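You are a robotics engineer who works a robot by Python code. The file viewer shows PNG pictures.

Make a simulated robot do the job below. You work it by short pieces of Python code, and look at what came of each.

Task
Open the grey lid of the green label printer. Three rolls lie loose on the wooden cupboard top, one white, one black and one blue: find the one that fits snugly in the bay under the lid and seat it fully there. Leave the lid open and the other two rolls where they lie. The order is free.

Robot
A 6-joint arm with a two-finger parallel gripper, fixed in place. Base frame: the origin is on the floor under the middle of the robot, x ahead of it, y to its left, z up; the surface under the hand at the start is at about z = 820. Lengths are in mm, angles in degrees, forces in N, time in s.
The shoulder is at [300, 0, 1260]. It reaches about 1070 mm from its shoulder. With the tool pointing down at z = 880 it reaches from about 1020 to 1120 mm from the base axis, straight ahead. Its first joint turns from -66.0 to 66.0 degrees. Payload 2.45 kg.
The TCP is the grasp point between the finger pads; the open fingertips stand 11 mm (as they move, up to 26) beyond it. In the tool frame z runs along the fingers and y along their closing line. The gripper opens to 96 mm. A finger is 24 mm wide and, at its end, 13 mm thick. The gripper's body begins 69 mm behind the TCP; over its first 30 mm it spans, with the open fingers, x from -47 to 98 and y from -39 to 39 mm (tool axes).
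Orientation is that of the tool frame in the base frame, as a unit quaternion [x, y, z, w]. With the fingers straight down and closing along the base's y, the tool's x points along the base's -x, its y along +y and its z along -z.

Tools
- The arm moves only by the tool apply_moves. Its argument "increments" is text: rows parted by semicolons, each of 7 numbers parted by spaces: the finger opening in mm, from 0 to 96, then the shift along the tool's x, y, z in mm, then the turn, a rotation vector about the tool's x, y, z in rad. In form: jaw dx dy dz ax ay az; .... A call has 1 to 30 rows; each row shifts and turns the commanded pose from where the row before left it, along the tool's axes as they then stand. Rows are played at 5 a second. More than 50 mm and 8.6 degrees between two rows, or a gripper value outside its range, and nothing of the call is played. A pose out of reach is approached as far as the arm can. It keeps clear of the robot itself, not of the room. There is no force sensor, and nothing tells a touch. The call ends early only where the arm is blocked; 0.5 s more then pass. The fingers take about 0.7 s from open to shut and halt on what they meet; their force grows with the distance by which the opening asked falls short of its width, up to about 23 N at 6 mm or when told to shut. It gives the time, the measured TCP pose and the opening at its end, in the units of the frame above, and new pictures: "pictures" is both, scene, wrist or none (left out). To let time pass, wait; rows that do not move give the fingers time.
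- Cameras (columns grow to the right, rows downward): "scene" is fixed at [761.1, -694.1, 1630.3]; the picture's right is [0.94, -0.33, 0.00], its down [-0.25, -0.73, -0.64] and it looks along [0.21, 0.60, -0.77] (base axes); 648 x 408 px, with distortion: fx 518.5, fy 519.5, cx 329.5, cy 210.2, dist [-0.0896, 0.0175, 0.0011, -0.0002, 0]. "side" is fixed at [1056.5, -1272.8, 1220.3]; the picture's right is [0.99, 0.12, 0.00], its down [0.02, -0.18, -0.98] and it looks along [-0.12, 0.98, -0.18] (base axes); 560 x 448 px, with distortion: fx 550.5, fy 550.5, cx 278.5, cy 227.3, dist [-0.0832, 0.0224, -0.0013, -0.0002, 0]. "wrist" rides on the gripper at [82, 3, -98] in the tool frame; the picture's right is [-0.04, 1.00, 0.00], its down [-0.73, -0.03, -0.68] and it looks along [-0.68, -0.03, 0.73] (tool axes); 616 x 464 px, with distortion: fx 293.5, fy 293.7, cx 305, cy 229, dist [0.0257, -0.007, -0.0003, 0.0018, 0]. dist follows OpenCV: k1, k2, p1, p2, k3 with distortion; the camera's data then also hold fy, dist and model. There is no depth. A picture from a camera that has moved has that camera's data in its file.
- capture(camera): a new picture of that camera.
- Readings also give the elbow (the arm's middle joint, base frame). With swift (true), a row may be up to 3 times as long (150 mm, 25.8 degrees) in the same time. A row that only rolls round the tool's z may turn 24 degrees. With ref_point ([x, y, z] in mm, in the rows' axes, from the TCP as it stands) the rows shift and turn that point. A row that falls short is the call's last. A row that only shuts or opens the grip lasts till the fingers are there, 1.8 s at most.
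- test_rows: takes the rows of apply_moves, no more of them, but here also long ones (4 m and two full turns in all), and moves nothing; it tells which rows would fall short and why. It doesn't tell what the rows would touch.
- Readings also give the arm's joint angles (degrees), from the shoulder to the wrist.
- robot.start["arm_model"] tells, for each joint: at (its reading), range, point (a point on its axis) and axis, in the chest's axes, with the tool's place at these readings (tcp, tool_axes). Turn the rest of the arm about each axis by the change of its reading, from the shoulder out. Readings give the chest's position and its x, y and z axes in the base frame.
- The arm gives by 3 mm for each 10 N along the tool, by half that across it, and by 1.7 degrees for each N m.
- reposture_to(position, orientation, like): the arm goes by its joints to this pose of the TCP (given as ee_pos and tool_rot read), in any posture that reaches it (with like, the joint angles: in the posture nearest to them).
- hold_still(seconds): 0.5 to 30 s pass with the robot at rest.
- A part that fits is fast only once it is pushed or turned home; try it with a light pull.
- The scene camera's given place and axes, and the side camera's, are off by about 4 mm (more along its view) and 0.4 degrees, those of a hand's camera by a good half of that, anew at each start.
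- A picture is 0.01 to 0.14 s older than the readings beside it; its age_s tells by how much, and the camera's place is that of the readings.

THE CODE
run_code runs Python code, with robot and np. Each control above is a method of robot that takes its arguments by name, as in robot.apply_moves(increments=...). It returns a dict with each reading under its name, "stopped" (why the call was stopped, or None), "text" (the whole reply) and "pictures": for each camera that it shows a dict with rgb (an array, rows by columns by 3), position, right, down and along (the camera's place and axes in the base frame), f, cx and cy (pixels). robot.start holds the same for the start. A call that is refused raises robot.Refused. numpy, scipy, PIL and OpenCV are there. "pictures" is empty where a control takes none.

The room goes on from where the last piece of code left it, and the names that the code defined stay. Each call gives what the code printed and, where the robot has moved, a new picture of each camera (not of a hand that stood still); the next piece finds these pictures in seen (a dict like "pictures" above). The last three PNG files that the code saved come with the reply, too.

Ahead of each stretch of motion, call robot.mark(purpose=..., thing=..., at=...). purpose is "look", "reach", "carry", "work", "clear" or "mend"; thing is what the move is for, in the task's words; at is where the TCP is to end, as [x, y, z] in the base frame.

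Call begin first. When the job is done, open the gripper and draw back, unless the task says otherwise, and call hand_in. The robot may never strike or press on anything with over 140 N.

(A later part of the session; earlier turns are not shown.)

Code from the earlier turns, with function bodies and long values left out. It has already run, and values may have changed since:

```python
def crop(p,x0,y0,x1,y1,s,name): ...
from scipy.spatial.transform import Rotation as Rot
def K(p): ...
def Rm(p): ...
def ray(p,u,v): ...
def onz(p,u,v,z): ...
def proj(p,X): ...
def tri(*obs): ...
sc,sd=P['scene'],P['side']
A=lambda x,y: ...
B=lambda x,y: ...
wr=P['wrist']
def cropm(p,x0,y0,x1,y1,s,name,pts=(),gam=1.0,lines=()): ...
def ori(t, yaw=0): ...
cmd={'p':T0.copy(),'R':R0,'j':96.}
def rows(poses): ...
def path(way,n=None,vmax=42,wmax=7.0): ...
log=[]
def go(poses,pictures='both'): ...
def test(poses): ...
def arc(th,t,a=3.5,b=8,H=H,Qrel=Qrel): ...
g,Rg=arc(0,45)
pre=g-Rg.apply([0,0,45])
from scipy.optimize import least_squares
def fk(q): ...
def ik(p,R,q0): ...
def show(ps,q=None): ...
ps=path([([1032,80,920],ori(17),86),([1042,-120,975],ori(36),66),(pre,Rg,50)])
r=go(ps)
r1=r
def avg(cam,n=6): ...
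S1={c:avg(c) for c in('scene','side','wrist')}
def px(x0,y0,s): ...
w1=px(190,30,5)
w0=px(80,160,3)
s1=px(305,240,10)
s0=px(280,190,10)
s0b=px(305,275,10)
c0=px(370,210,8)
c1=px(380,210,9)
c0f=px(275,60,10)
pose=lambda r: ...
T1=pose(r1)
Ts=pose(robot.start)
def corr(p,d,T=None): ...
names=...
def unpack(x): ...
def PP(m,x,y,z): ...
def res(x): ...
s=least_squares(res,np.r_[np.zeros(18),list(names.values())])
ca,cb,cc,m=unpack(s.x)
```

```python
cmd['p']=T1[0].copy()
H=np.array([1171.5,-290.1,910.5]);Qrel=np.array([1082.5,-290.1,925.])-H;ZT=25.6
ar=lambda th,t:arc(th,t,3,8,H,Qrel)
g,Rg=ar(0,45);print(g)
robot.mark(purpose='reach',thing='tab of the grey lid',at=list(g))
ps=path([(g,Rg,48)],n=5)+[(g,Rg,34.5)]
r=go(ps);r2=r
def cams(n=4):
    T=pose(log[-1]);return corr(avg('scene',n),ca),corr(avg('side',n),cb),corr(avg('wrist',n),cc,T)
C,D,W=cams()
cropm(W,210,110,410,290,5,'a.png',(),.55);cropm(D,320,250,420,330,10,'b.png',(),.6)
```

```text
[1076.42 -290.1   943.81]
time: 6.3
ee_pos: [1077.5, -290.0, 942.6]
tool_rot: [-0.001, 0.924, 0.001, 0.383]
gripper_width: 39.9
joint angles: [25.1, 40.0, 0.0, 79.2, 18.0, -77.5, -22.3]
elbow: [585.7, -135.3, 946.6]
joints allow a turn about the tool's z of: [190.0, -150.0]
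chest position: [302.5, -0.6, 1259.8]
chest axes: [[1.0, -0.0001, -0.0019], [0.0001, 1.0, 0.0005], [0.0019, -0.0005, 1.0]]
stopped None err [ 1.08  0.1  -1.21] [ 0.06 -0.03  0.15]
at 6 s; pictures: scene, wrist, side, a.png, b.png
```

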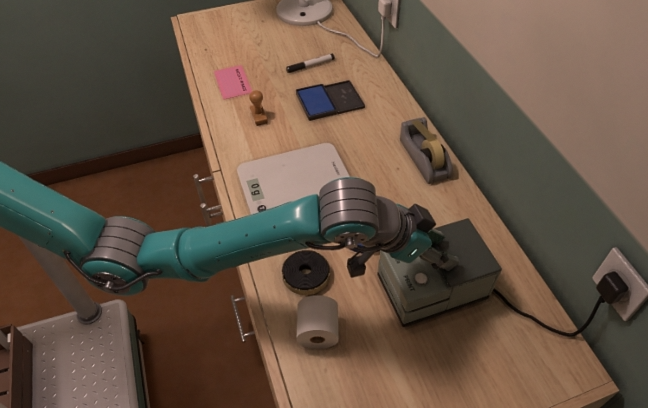

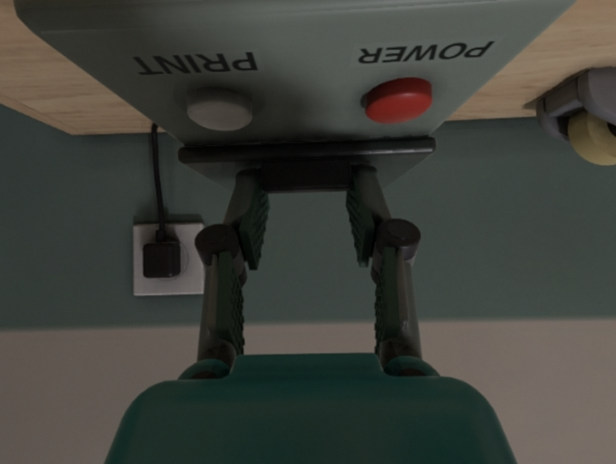

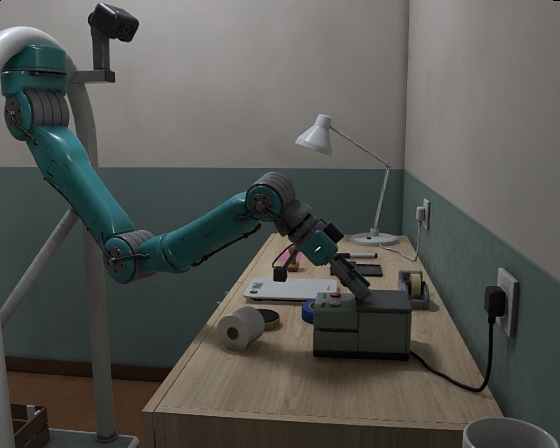

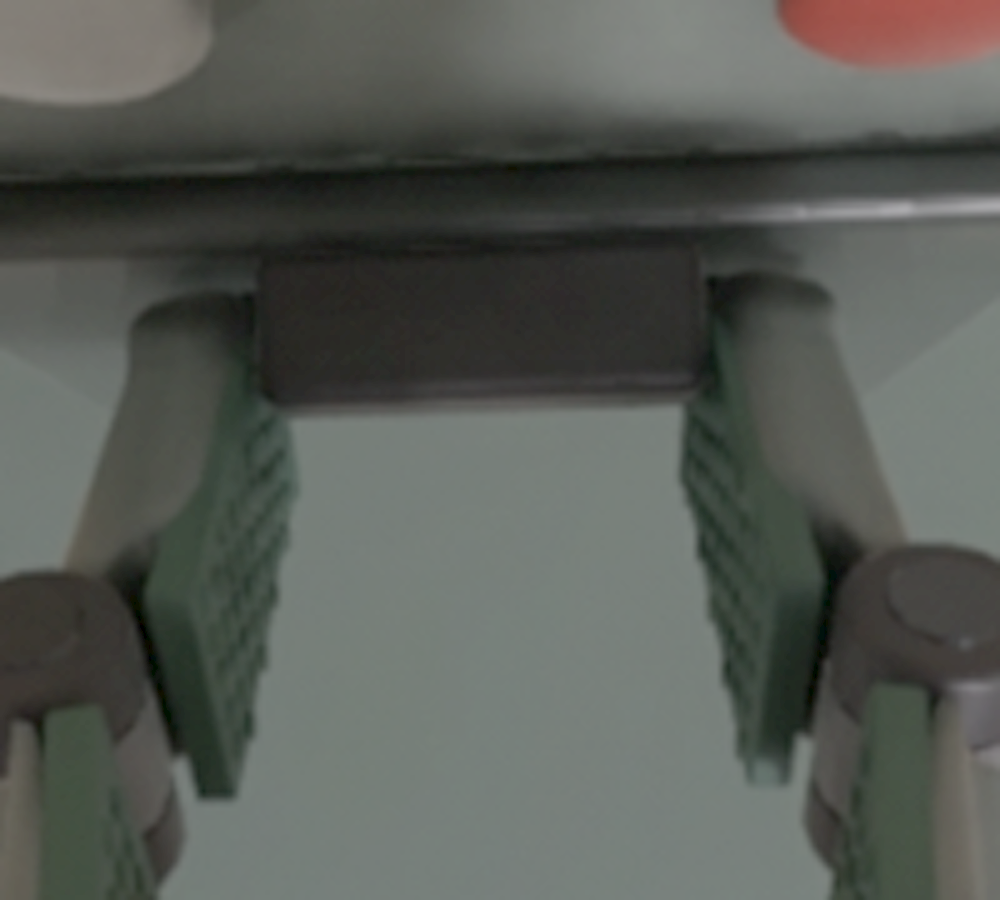

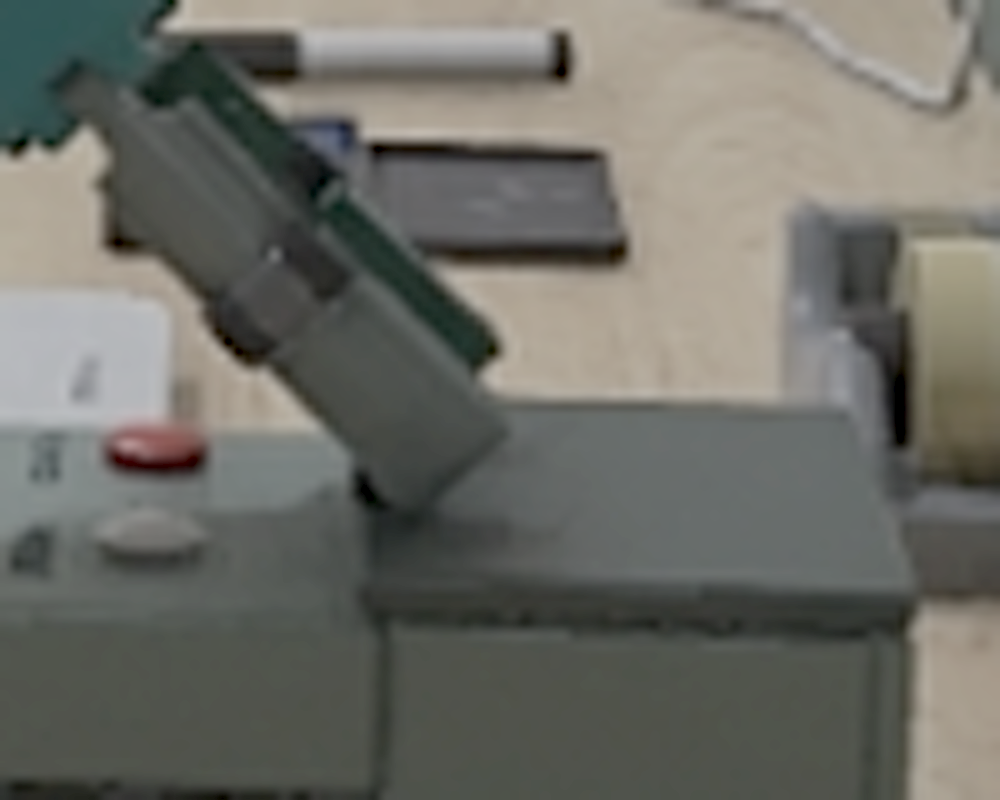

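```python
tt=lambda th:45-11.5*th/100
ths=[2,6,12,19,26,33,40,47,53,58,60]
ps=[(*ar(th,tt(th)),34.5) for th in ths]
robot.mark(purpose='work',thing='grey lid of the label printer',at=list(ar(100,tt(100))[0]))
r=go(ps);r3=r
def lidlines(th,H=H):
    Rr=Rot.from_euler('y',th,degrees=True);f=lambda *k:H+Rr.apply(PP(m,*k)-H);h=m['hw']
    return [[f(m['xf'],y,m['zl']),f(m['xr'],y,m['zl']),f(m['xr'],y,908.5),f(m['xf'],y,908.5),f(m['xf'],y,m['zl'])] for y in(-h,h)]+[[f(m['xf'],-h,z),f(m['xf'],h,z)] for z in (908.5,m['zl'])]
C,D,W=cams()
cropm(W,150,20,470,290,4,'a.png',(),.55,lidlines(60));cropm(D,330,220,430,330,10,'b.png',(),.6,lidlines(60)[:1]);cropm(C,380,190,520,320,8,'c.png',(),.6)
```

```text
time: 8.8
ee_pos: [1135.0, -290.6, 1015.4]
tool_rot: [0.002, 0.946, 0.0, 0.324]
gripper_width: 39.9
joint angles: [22.5, 55.0, 0.0, 63.7, 13.7, -83.0, -19.7]
elbow: [659.6, -148.9, 1038.7]
joints allow a turn about the tool's z of: [190.0, -150.0]
chest position: [302.5, -0.3, 1259.8]
chest axes: [[1.0, 0.0, -0.0019], [0.0, 1.0, 0.0004], [0.0019, -0.0004, 1.0]]
stopped None err [-0.78 -0.5   1.17] [ 0.07  0.29 -0.22]
at 9 s; pictures: scene, wrist, side, a.png, b.png, c.png
```

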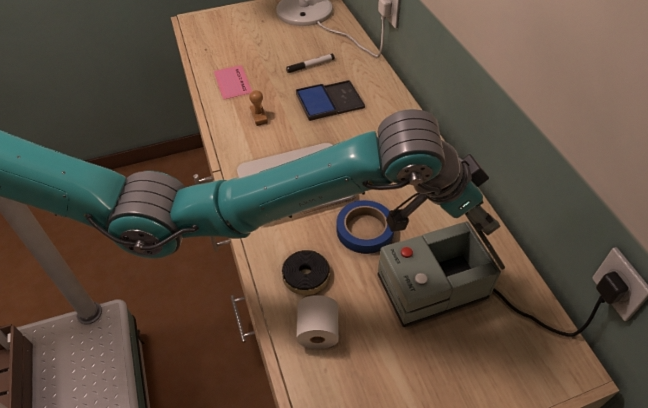

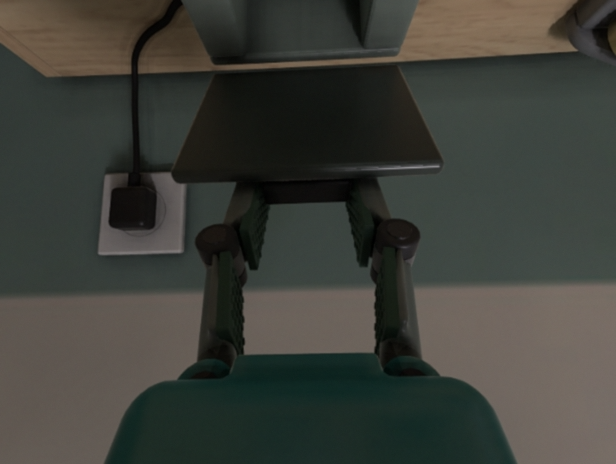

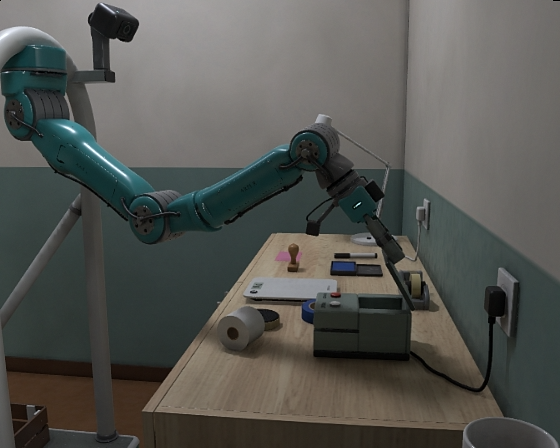

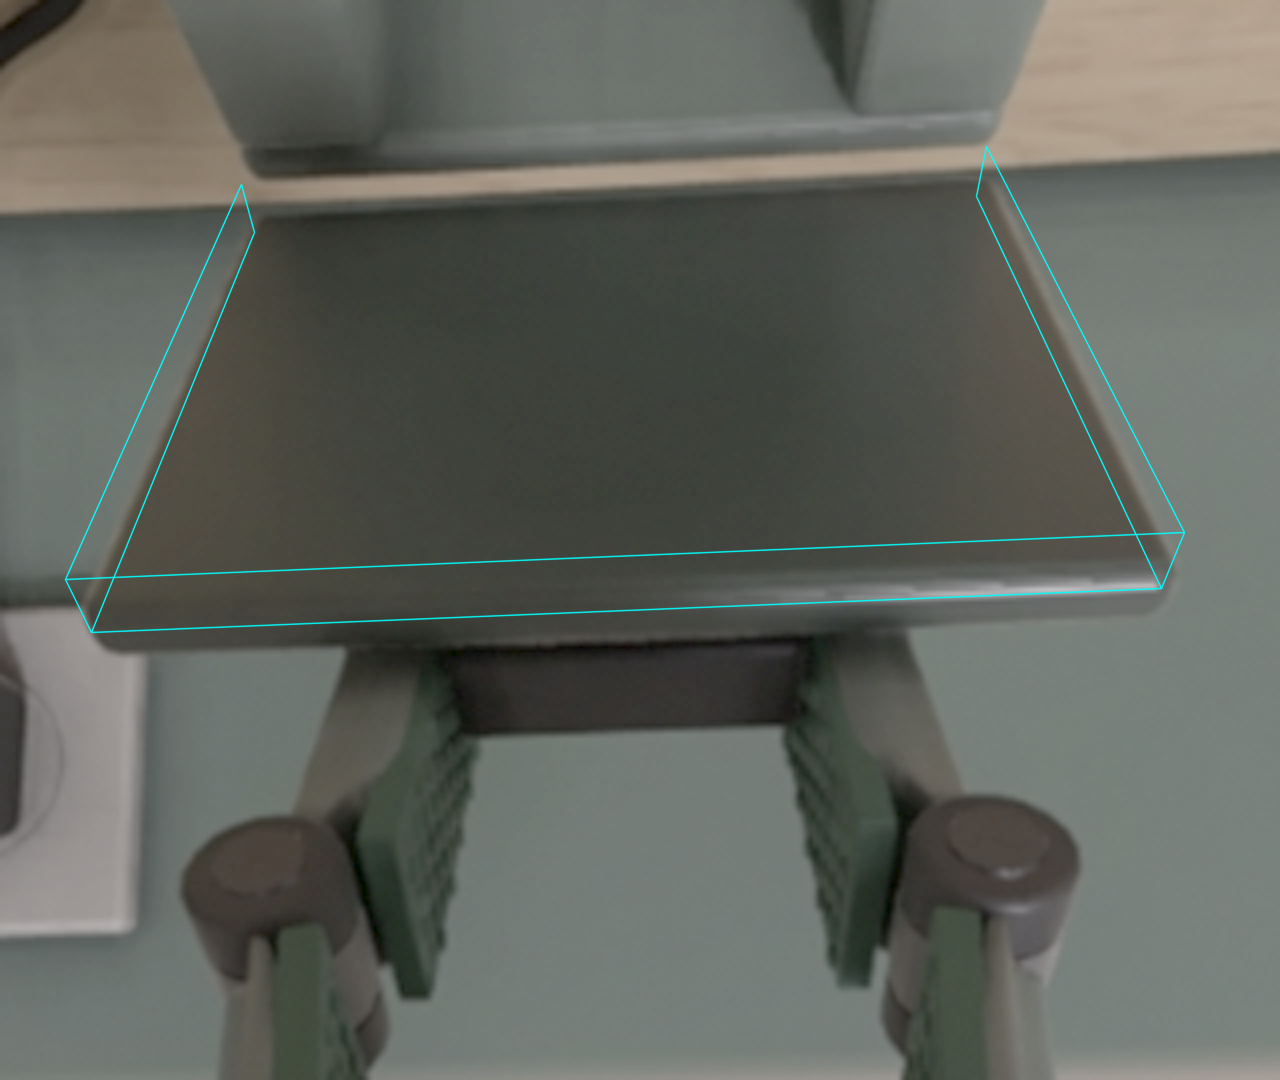

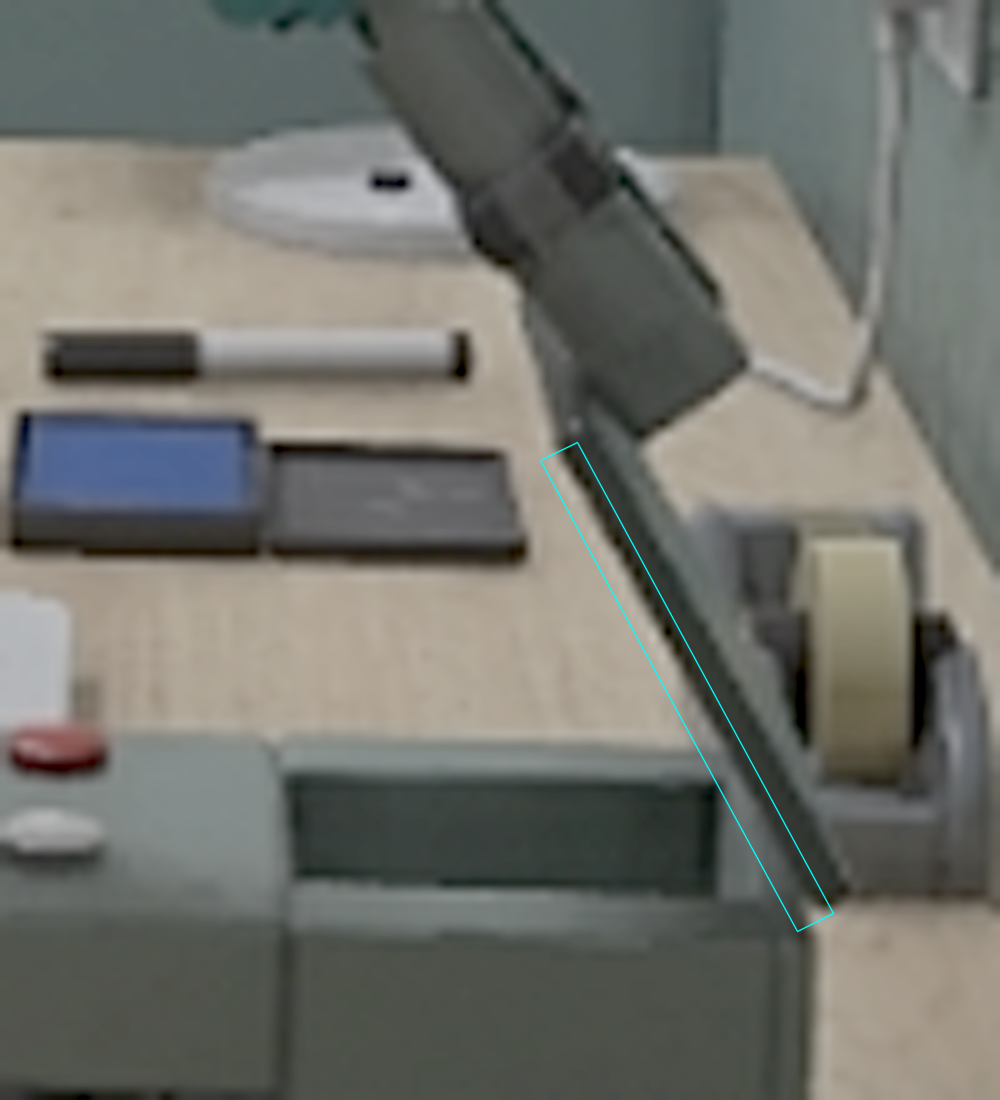

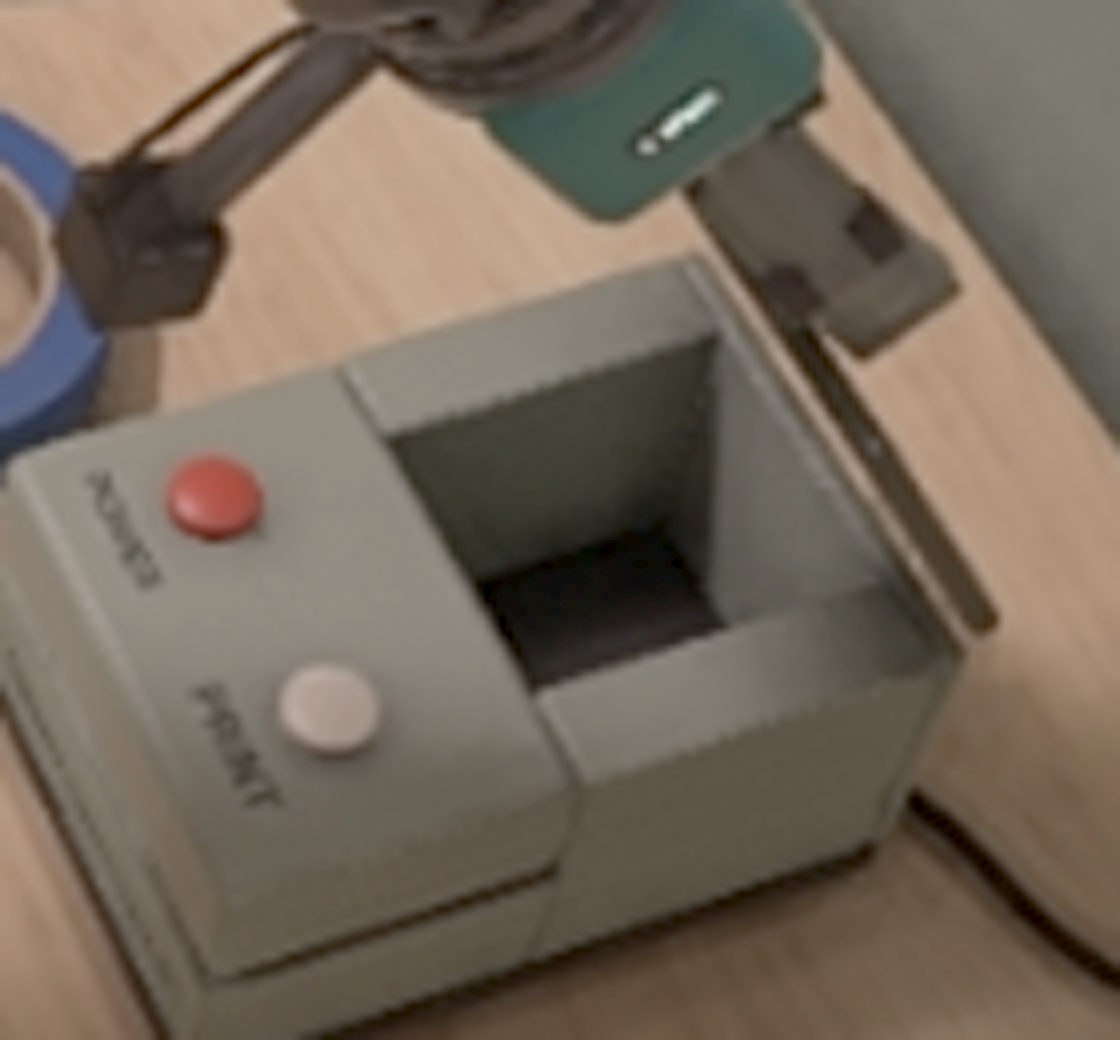

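```python
w3=px(150,20,4);s3=px(330,220,10);c3=px(380,190,8);C3,D3,W3=C,D,W
def rs(x):
    Hh=np.array([x[0],-290.1,x[1]]);Rr=Rot.from_euler('y',x[2],degrees=True);f=lambda *k:Hh+Rr.apply(PP(m,*k)-Hh);h=m['hw'];o=[]
    for p,X,uv in [(W,f(m['xf'],-h,m['zl']),w3(100,653)),(W,f(m['xf'],h,m['zl']),w3(1163,612)),(W,f(m['xr'],-h,909),w3(255,208)),(W,f(m['xr'],h,909),w3(992,170)),
        (W,f(m['tx0'],-20,m['tz']),w3(468,735)),(W,f(m['tx0'],20,m['tz']),w3(795,724)),(D,f(m['xf'],-h,m['zl']),s3(579,420)),(D,f(m['xr'],-h,m['zl']),s3(853,890)),(C,f(m['xr'],-h,m['zl']),c3(1000,620))]:
        o+=list(proj(p,X)[0]-uv)
    return np.array(o)
s=least_squares(rs,[1175,909,60]);print(s.x,s.fun)
H2=np.array([s.x[0],-290.1,s.x[1]]);th3=s.x[2];T3=pose(r3)
def inlid(X): return H2+Rot.from_euler('y',-th3,degrees=True).apply(X-H2)
for a,b in((0,0),(3,8),(6,8),(6,10)): print(a,b,inlid(T3[0]+T3[1].apply([12-a,0,ZT-b]))-[m['xf'],0,m['zl']])
# bay rim
for k,uv in dict(ff=(388,437),fn=(533,695),rf=(720,336),rn=(893,578)).items(): print(k,onz(C,*c3(*uv),907.5))
for k,uv in dict(rn=(380,140),rf=(857,112)).items(): print('w',k,onz(W,*w3(*uv),907.5))
for z in (830,835,840): print(z,onz(C,*c3(478,583),z),onz(C,*c3(662,527),z))
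```

```text
[1174.43  910.19   59.89] [-0.64  1.12 -1.52  0.54 -2.47  0.41 -2.27  0.57 -3.75 -0.53  1.   -1.15  0.78  0.88 -0.88  1.   -0.4   0.38]
0 0 [  12.96 -290.59    4.93]
3 8 [   4.63 -290.59    6.83]
6 8 [   4.22 -290.6     9.81]
6 10 [   2.24 -290.6     9.54]
ff [1083.08 -257.49  907.5 ]
fn [1082.59 -326.13  907.5 ]
rf [1163.82 -257.51  907.5 ]
rn [1167.29 -326.1   907.5 ]
w rn [1164.31 -324.3   907.5 ]
w rf [1163.48 -254.57  907.5 ]
830 [1119.39 -255.05  830.  ] [1167.19 -255.56  830.  ]
835 [1117.13 -257.8   835.  ] [1164.63 -258.31  835.  ]
840 [1114.87 -260.54  840.  ] [1162.07 -261.05  840.  ]
at 9 s; pictures: none, as the robot has not moved
```

```python
# pivot of the commanded pose in the lid's frame, so that the arc goes on without a step
Qc=inlid(cmd['p']+cmd['R'].apply([9,0,ZT-8]))-H2;Qc[1]=0;print(Qc)
ar2=lambda th:arc(th,tt(th),3,8,H2,Qc+np.array([-.8,0,1.5])*(th-60)/40)
ps=[(*ar2(th),34.5) for th in (62,67,73,79,85,91,96,99,100)]
show(ps[-2:]);print(robot.test_rows(increments=rows(ps))['text'])
robot.mark(purpose='work',thing='grey lid of the label printer',at=list(ps[-1][0]))
r=go(ps);r4=r
C,D,W=cams()
cropm(W,150,20,470,290,3,'a.png',(),.55,lidlines(100,H2));cropm(D,345,220,445,330,9,'b.png',(),.6,lidlines(100,H2)[:1])
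```

```text
[-90.71   0.    12.3 ]
[1200.08 -290.1  1018.04] 34 [ 20.44  72.22   0.    29.63  11.85 -70.32 -21.28] 0.0 elbow [ 707.44 -152.18 1161.64]
[1201.69 -290.1  1017.56] 34 [ 20.39  73.     0.    27.96  11.84 -69.55 -21.41] 0.0 elbow [ 708.76 -152.29 1167.56]
every row is in reach
time: 11.0
ee_pos: [1201.3, -289.6, 1019.1]
tool_rot: [-0.001, 0.959, -0.001, 0.285]
gripper_width: 39.9
joint angles: [20.3, 72.1, 0.0, 30.4, 11.3, -71.3, -21.0]
elbow: [707.6, -148.5, 1164.9]
joints allow a turn about the tool's z of: [190.0, -150.0]
chest position: [302.6, -0.3, 1259.8]
chest axes: [[1.0, 0.0, -0.002], [0.0, 1.0, 0.0004], [0.002, -0.0004, 1.0]]
stopped None err [-0.39  0.5   1.54] [-0.14  0.4   0.08]
at 11 s; pictures: scene, wrist, side, a.png, b.png
```

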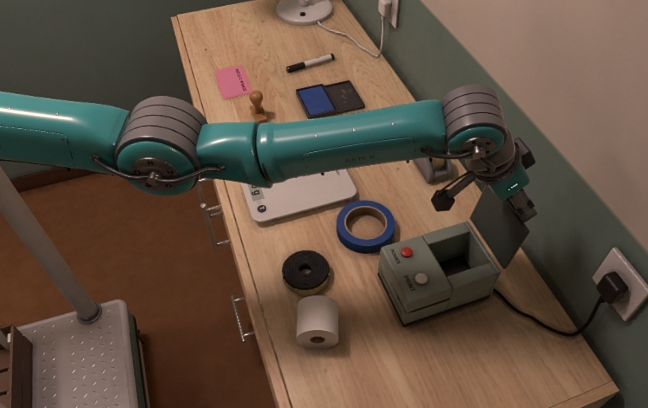

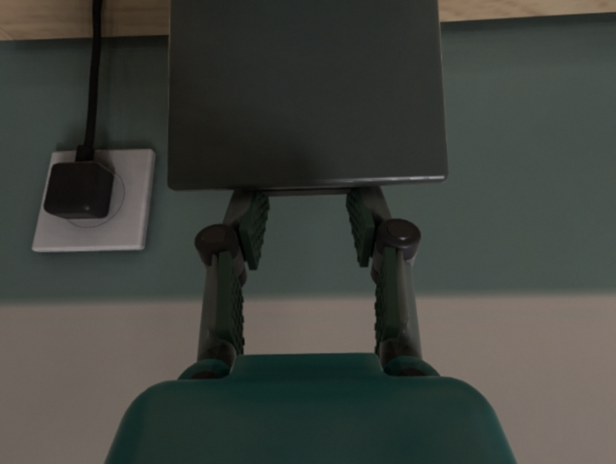

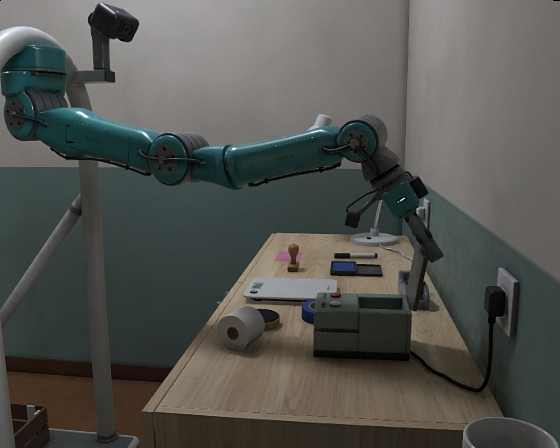

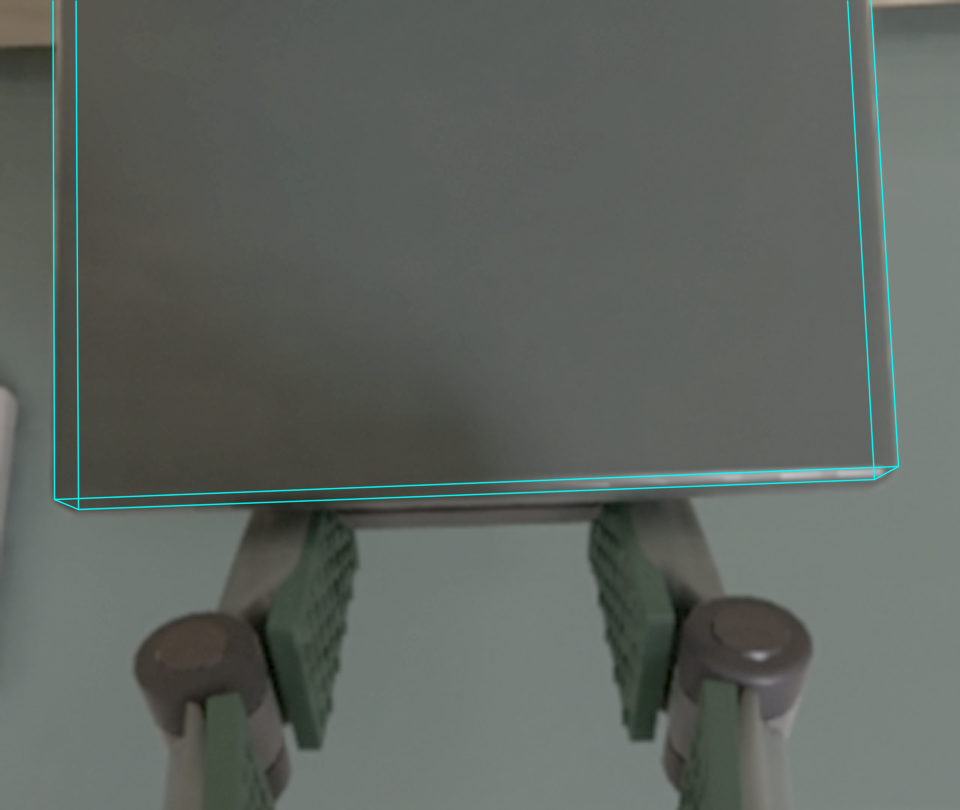

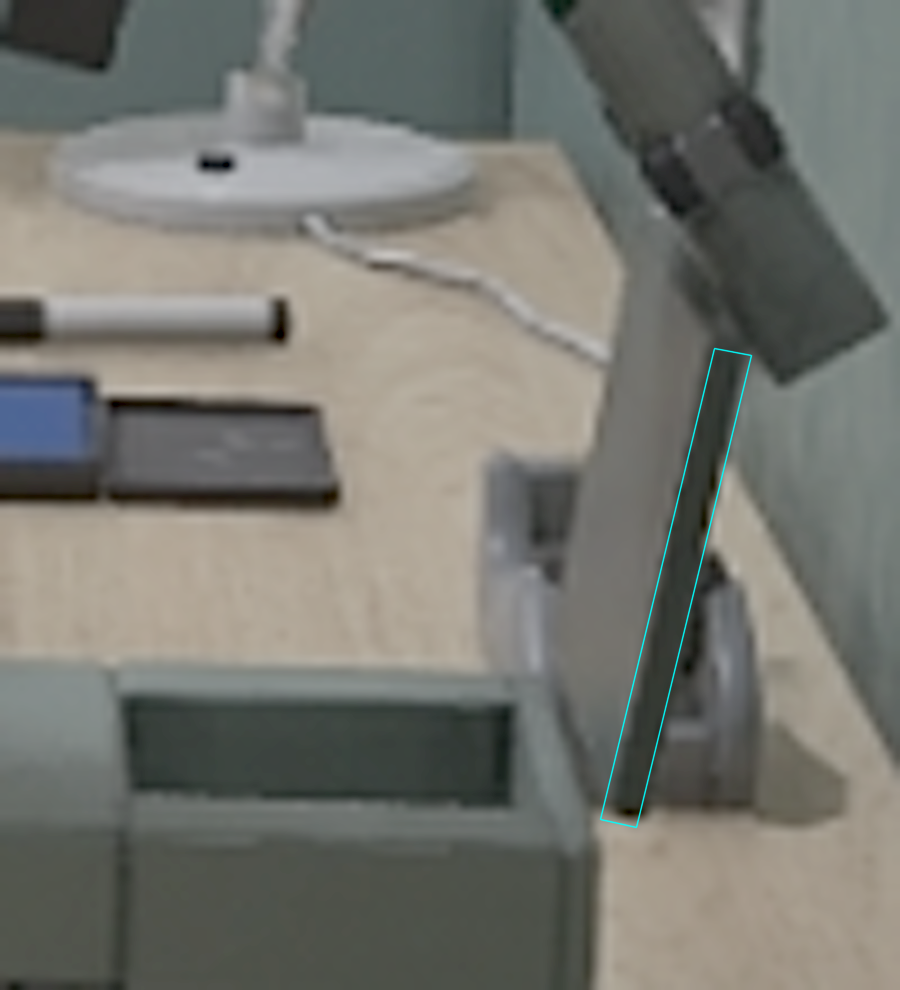

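```python
C4,D4=corr(avg('scene',8),ca),corr(avg('side',8),cb)
cropm(C4,272,240,352,360,9,'a.png',(),.7);cropm(D4,208,295,288,360,14,'b.png',(),.7);cropm(C4,410,210,510,300,11,'c.png',(),.5)
```

```text
at 11 s; pictures: a.png, b.png, c.png
```

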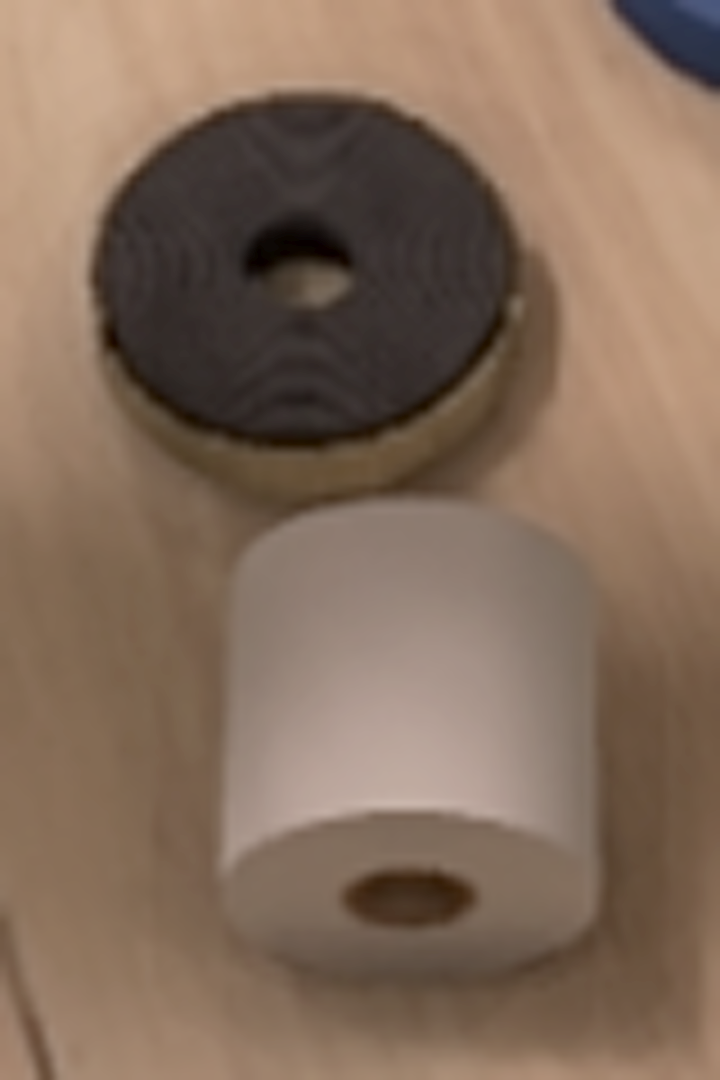

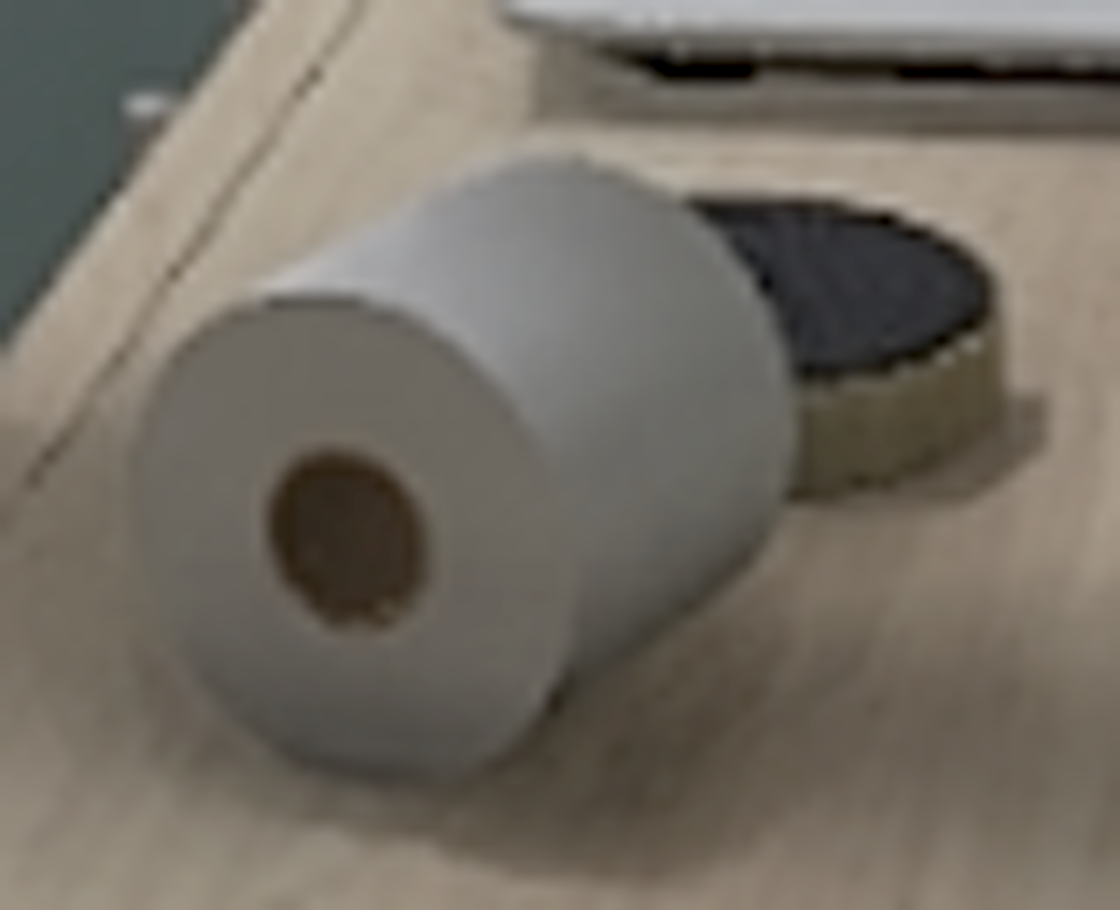

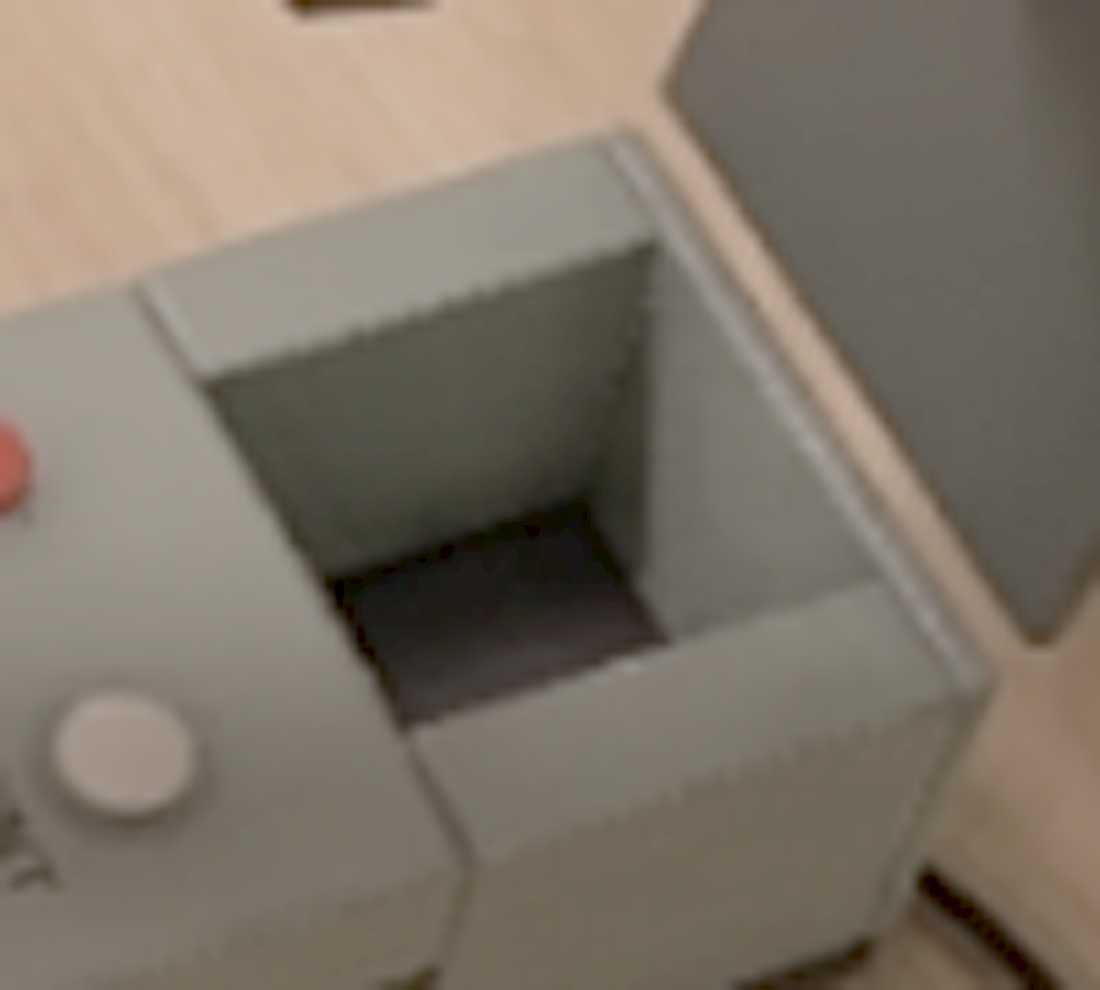

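```python
ca4=px(272,240,9);sb4=px(208,295,14);cc4=px(410,210,11)
def circ(c,ax,r,n=180):
    ax=np.array(ax,float);u=np.cross(ax,[0,0,1.]) if abs(ax[2])<.9 else np.cross(ax,[0,1.,0]);u/=np.linalg.norm(u);v=np.cross(ax,u);a=np.linspace(0,2*np.pi,n+1)
    return np.array(c)+r*(np.outer(np.cos(a),u)+np.outer(np.sin(a),v))
def dist(p,Cc,uv):
    q=proj(p,Cc);a=q[:-1];d=q[1:]-a;t=np.clip(((uv-a)*d).sum(1)/(d*d).sum(1),0,1);return np.linalg.norm(a+d*t[:,None]-uv,axis=1).min()
def rollres(x):
    c=x[:3];ax=np.array([-np.sin(np.radians(x[3])),np.cos(np.radians(x[3])),0]);r,L=x[4:6];N=circ(c-ax*L/2,ax,r);F=circ(c+ax*L/2,ax,r);o=[]
    o+=list(proj(C4,c-ax*L/2)[0]-ca4(410,898))+list(proj(D4,c-ax*L/2)[0]-sb4(348,541))
    o+=[dist(C4,N,ca4(*k)) for k in[(219,890),(600,895),(410,810),(300,828),(520,832),(540,960),(280,958)]]
    o+=[dist(C4,F,ca4(*k)) for k in[(410,495),(300,515),(520,517),(240,560),(585,570)]]
    o+=[dist(D4,N,sb4(*k)) for k in[(128,490),(320,298),(180,345),(480,372),(577,600),(530,735),(400,783),(230,715)]]
    o+=[dist(D4,F,sb4(*k)) for k in[(550,155),(700,208),(797,420),(770,525),(765,300)]]
    return np.array(o)
s=least_squares(rollres,[865,-305,852,-17,32,60]);RW=s.x;print('white',RW,np.abs(s.fun).max())
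e=[onz(C4,*ca4(*k),837) for k in[(92,275),(522,265),(310,92),(305,445)]];print('black',np.mean(e,0),np.linalg.norm(e[0]-e[1]),np.linalg.norm(e[2]-e[3]))
e=[onz(C4,*A(*k)[1:],843) for k in[(307,175),(543,172),(422,81),(425,266)]];print('blue',np.mean(e,0),np.linalg.norm(e[0]-e[1]),np.linalg.norm(e[2]-e[3]))
for k,uv in dict(ff=(205,383),fn=(403,735),rf=(660,240),rn=(885,578),o_ff=(140,283),o_fn=(475,865)).items(): print(k,onz(C4,*cc4(*uv),907.5))
for z in (828,831,835): print(z,onz(C4,*cc4(328,582),z),onz(C4,*cc4(587,497),z))
ax=np.array([-np.sin(np.radians(RW[3])),np.cos(np.radians(RW[3])),0]);Ls=[circ(RW[:3]+k*ax*RW[5]/2,ax,RW[4]) for k in(-1,1)]
cropm(C4,272,280,352,360,9,'a.png',(),.7,Ls);cropm(D4,208,295,288,360,10,'b.png',(),.7,Ls)
```

```text
white [ 865.83 -304.7   850.85  -18.39   33.91   63.2 ] 0.5437175903129078
black [ 881.37 -190.99  837.  ] 86.49924363528889 84.2384130484987
blue [1021.34 -131.94  843.  ] 113.60449590043635 113.02833751129604
ff [1083.11 -257.89  907.5 ]
fn [1082.65 -326.    907.5 ]
rf [1164.   -257.12  907.5 ]
rn [1165.11 -325.91  907.5 ]
o_ff [1081.97 -236.93  907.5 ]
o_fn [1082.36 -349.63  907.5 ]
828 [1120.37 -254.01  828.  ] [1170.05 -253.41  828.  ]
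831 [1119.01 -255.66  831.  ] [1168.51 -255.06  831.  ]
835 [1117.2  -257.86  835.  ] [1166.45 -257.26  835.  ]
at 11 s; pictures: a.png, b.png
```

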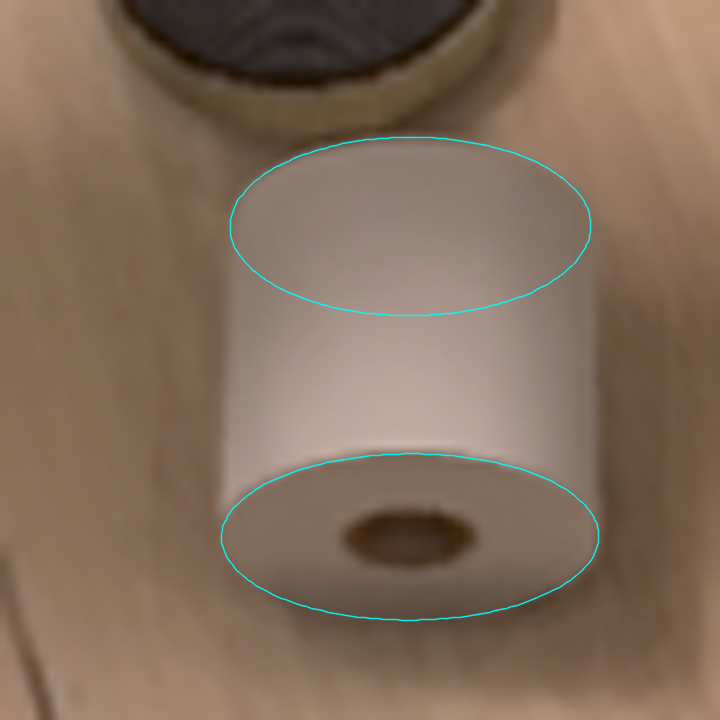

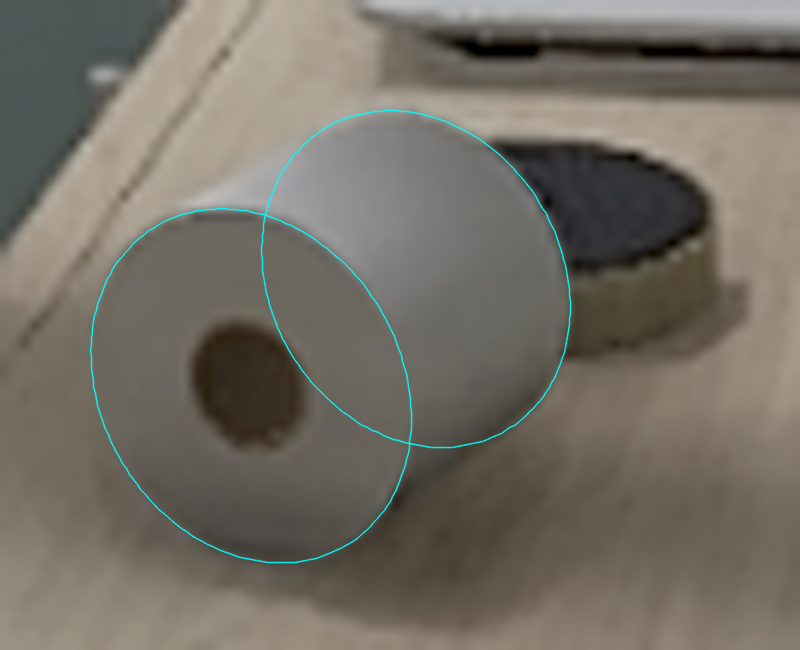

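```python
TL=20;ZR=22.8;DEP=12.5
def grasp_for(c,yaw,t=TL,top=33.9):
    R=ori(t,yaw);fw=Rot.from_euler('z',yaw,degrees=True).apply([1,0,0])
    corner=np.array(c)+fw*(-9)+[0,0,top-DEP]
    return corner-R.apply([12,0,ZR]),R
gr,Rr=grasp_for(RW[:3],RW[3]);prer=gr+[-4,1.3,42];print(gr,prer)
p0,Rc=cmd['p'].copy(),cmd['R']
rel=[(p0,Rc,56)]
cmd['j']=56
back=p0+Rc.apply([-3,0,-42])
ps=path([(back,Rc,66),([1060,-293,1045],ori(31,-6),78),([910,-300,1000],ori(26,-15),84),(prer,Rr,84)]);cmd['j']=34.5
gb,Rb=grasp_for([1123.5,-290.3,887],-.4)
show(ps+[(gr,Rr,84),(gr+[0,0,60],ori(22,-18),0),(gb+[0,0,70],Rb,0),(gb,Rb,0)]);test(rel+ps+[(gr,Rr,84)])
```

```text
[ 860.59 -302.96  897.78] [ 856.59 -301.66  939.78]
[1198.03 -290.1  1028.56] 58 [ 20.48  72.1   -0.    31.43  11.71 -72.1  -20.94] 0.0 elbow [ 707.15 -152.41 1160.77]
[1186.84 -290.1  1051.13] 64 [ 20.75  70.14  -0.    38.91  11.55 -77.54 -20.06] 0.0 elbow [ 703.04 -153.08 1145.84]
[1162.96 -290.28 1053.75] 68 [ 21.17  65.48  -0.    49.34  10.82 -83.53 -18.19] 0.0 elbow [ 692.05 -152.2  1111.08]
[1129.45 -290.99 1051.67] 72 [ 21.82  60.27   0.    60.31  10.04 -89.71 -16.25] 0.0 elbow [ 676.23 -151.07 1073.37]
[1092.06 -292.02 1048.45] 75 [ 22.67  55.47   0.    70.24   9.47 -95.32 -14.72] 0.0 elbow [ 658.34 -150.14 1039.97]
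[1056.8 -293.1 1044.6] 78 [ 23.54  51.53   0.    78.24   8.95 -99.92 -13.45] 0.0 elbow [ 641.44 -149.17 1013.69]
[1023.02 -294.46 1039.06] 79 [  24.41   48.17    0.     84.82    8.33 -104.04  -12.16] 0.0 elbow [ 625.43 -148.18  992.13]
[ 988.81 -296.16 1030.98] 81 [  25.41   44.8     0.     90.87    7.77 -107.66  -11.13] 0.0 elbow [ 608.11 -146.87  971.5 ]
[ 955.75 -297.89 1020.55] 82 [  26.46   41.5    -0.     96.22    7.21 -110.67  -10.29] 0.0 elbow [ 590.07 -144.92  952.26]
[ 925.39 -299.38 1007.98] 83 [  27.47   38.34   -0.    100.73    6.58 -112.98   -9.57] 0.0 elbow [ 572.02 -142.01  934.73]
[ 899.06 -300.38  992.47] 84 [  28.35   35.57    0.    103.86    5.9  -114.95   -9.07] 0.0 elbow [ 555.75 -138.59  920.23]
[ 876.03 -301.14  968.15] 84 [  29.12   32.69   -0.    105.52    5.14 -116.18   -8.91] 0.0 elbow [ 538.69 -133.6   905.98]
[ 862.   -301.53  948.27] 84 [  29.58   30.59    0.    106.15    4.56 -116.36   -8.82] 0.0 elbow [ 526.22 -129.06  896.14]
[ 856.59 -301.66  939.78] 84 [  29.75   29.74    0.    106.3     4.31 -116.34   -8.78] 0.0 elbow [ 521.13 -127.06  892.28]
[ 860.59 -302.96  897.78] 84 [  29.66   26.89    0.    103.76    4.1  -110.96   -9.14] 0.0 elbow [ 505.18 -117.53  879.95]
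[ 860.59 -302.96  957.78] 0 [  29.86   30.76    0.    107.32    4.93 -116.42   -8.83] 0.0 elbow [ 526.45 -130.72  896.88]
[1117.98 -290.26 1003.93] 0 [ 21.3   63.86  -0.    48.61   7.02 -93.66 -19.29] 0.0 elbow [ 687.66 -151.49 1099.18]
[1117.98 -290.26  933.93] 0 [ 21.3   60.35   0.    45.47   7.01 -87.07 -20.1 ] 0.0 elbow [ 677.86 -147.67 1073.95]
would fall short: row 13 (row 13: joint 5 at its end (1 is at the shoulder); short by 22.0 mm and 2.0 degrees; another posture of the arm reaches the last pose)
at 11 s; pictures: scene, wrist, side
```

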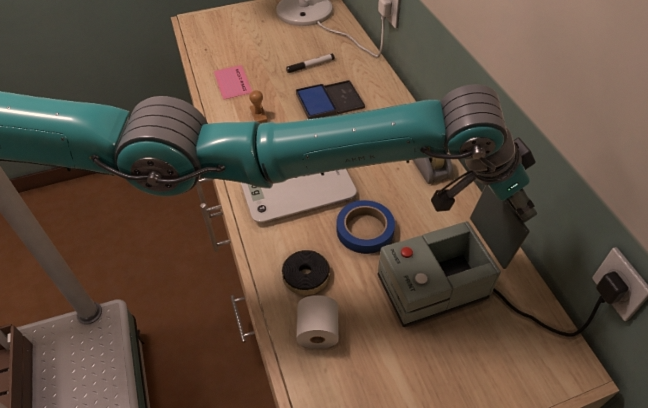

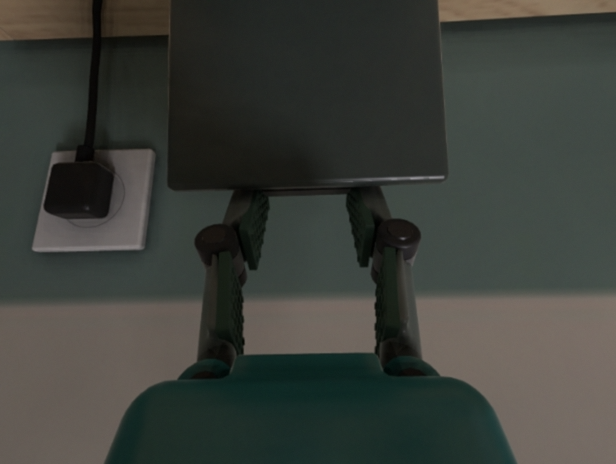

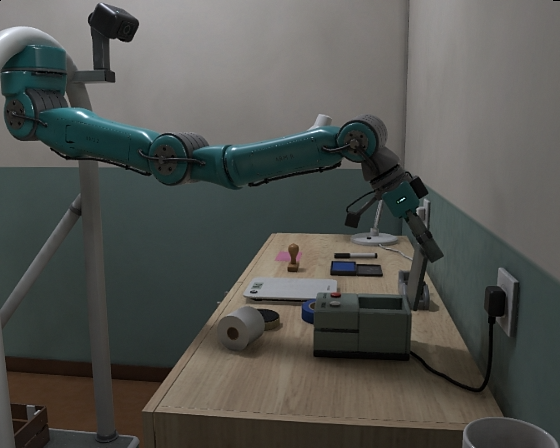

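```python
TL=23
gr,Rr=grasp_for(RW[:3],RW[3],TL);prer=gr+[-3,1,36]
cmd['j']=56
ps=path([(back,Rc,66),([1060,-293,1038],ori(32,-6),78),([920,-300,990],ori(29,-15),84),(prer,Rr,84)]);cmd['j']=34.5
t=robot.test_rows(increments=rows(rel+ps+[(gr,Rr,84)]))['text'];print(t)
if 'every row' in t:
    robot.mark(purpose='clear',thing='grey lid of the label printer',at=list(back))
    go(rel,'none')
    robot.mark(purpose='reach',thing='white roll',at=list(gr))
    r=go(ps);r5=r
    C,D,W=cams()
    cropm(W,130,0,490,290,3,'a.png',(),.7,Ls);cropm(D,190,260,290,360,9,'b.png',(),.7,Ls)
```

```text
every row is in reach
time: 12.4
ee_pos: [1202.0, -289.8, 1015.5]
tool_rot: [0.0, 0.957, 0.001, 0.289]
gripper_width: 56.1
joint angles: [20.4, 71.4, 0.0, 31.4, 11.8, -71.1, -21.0]
elbow: [710.5, -150.1, 1158.8]
joints allow a turn about the tool's z of: [190.0, -150.0]
chest position: [302.8, -0.3, 1259.7]
chest axes: [[1.0, 0.0, -0.0022], [0.0, 1.0, 0.0004], [0.0022, -0.0004, 1.0]]
stopped None err [ 0.31  0.3  -2.06] [ 0.11 -0.11  0.03]
time: 15.7
ee_pos: [855.5, -300.1, 935.4]
tool_rot: [0.156, 0.967, -0.033, 0.198]
gripper_width: 83.5
joint angles: [30.1, 27.4, 0.0, 108.9, 4.8, -113.3, -9.0]
elbow: [508.2, -122.1, 883.3]
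joints allow a turn about the tool's z of: [180.0, -160.0]
chest position: [302.4, -0.2, 1259.8]
chest axes: [[1.0, 0.0, -0.0019], [0.0, 1.0, 0.0003], [0.0019, -0.0003, 1.0]]
stopped None err [-0.82  1.44  1.48] [-0.16 -0.12  0.03]
at 16 s; pictures: scene, wrist, side, a.png, b.png
```

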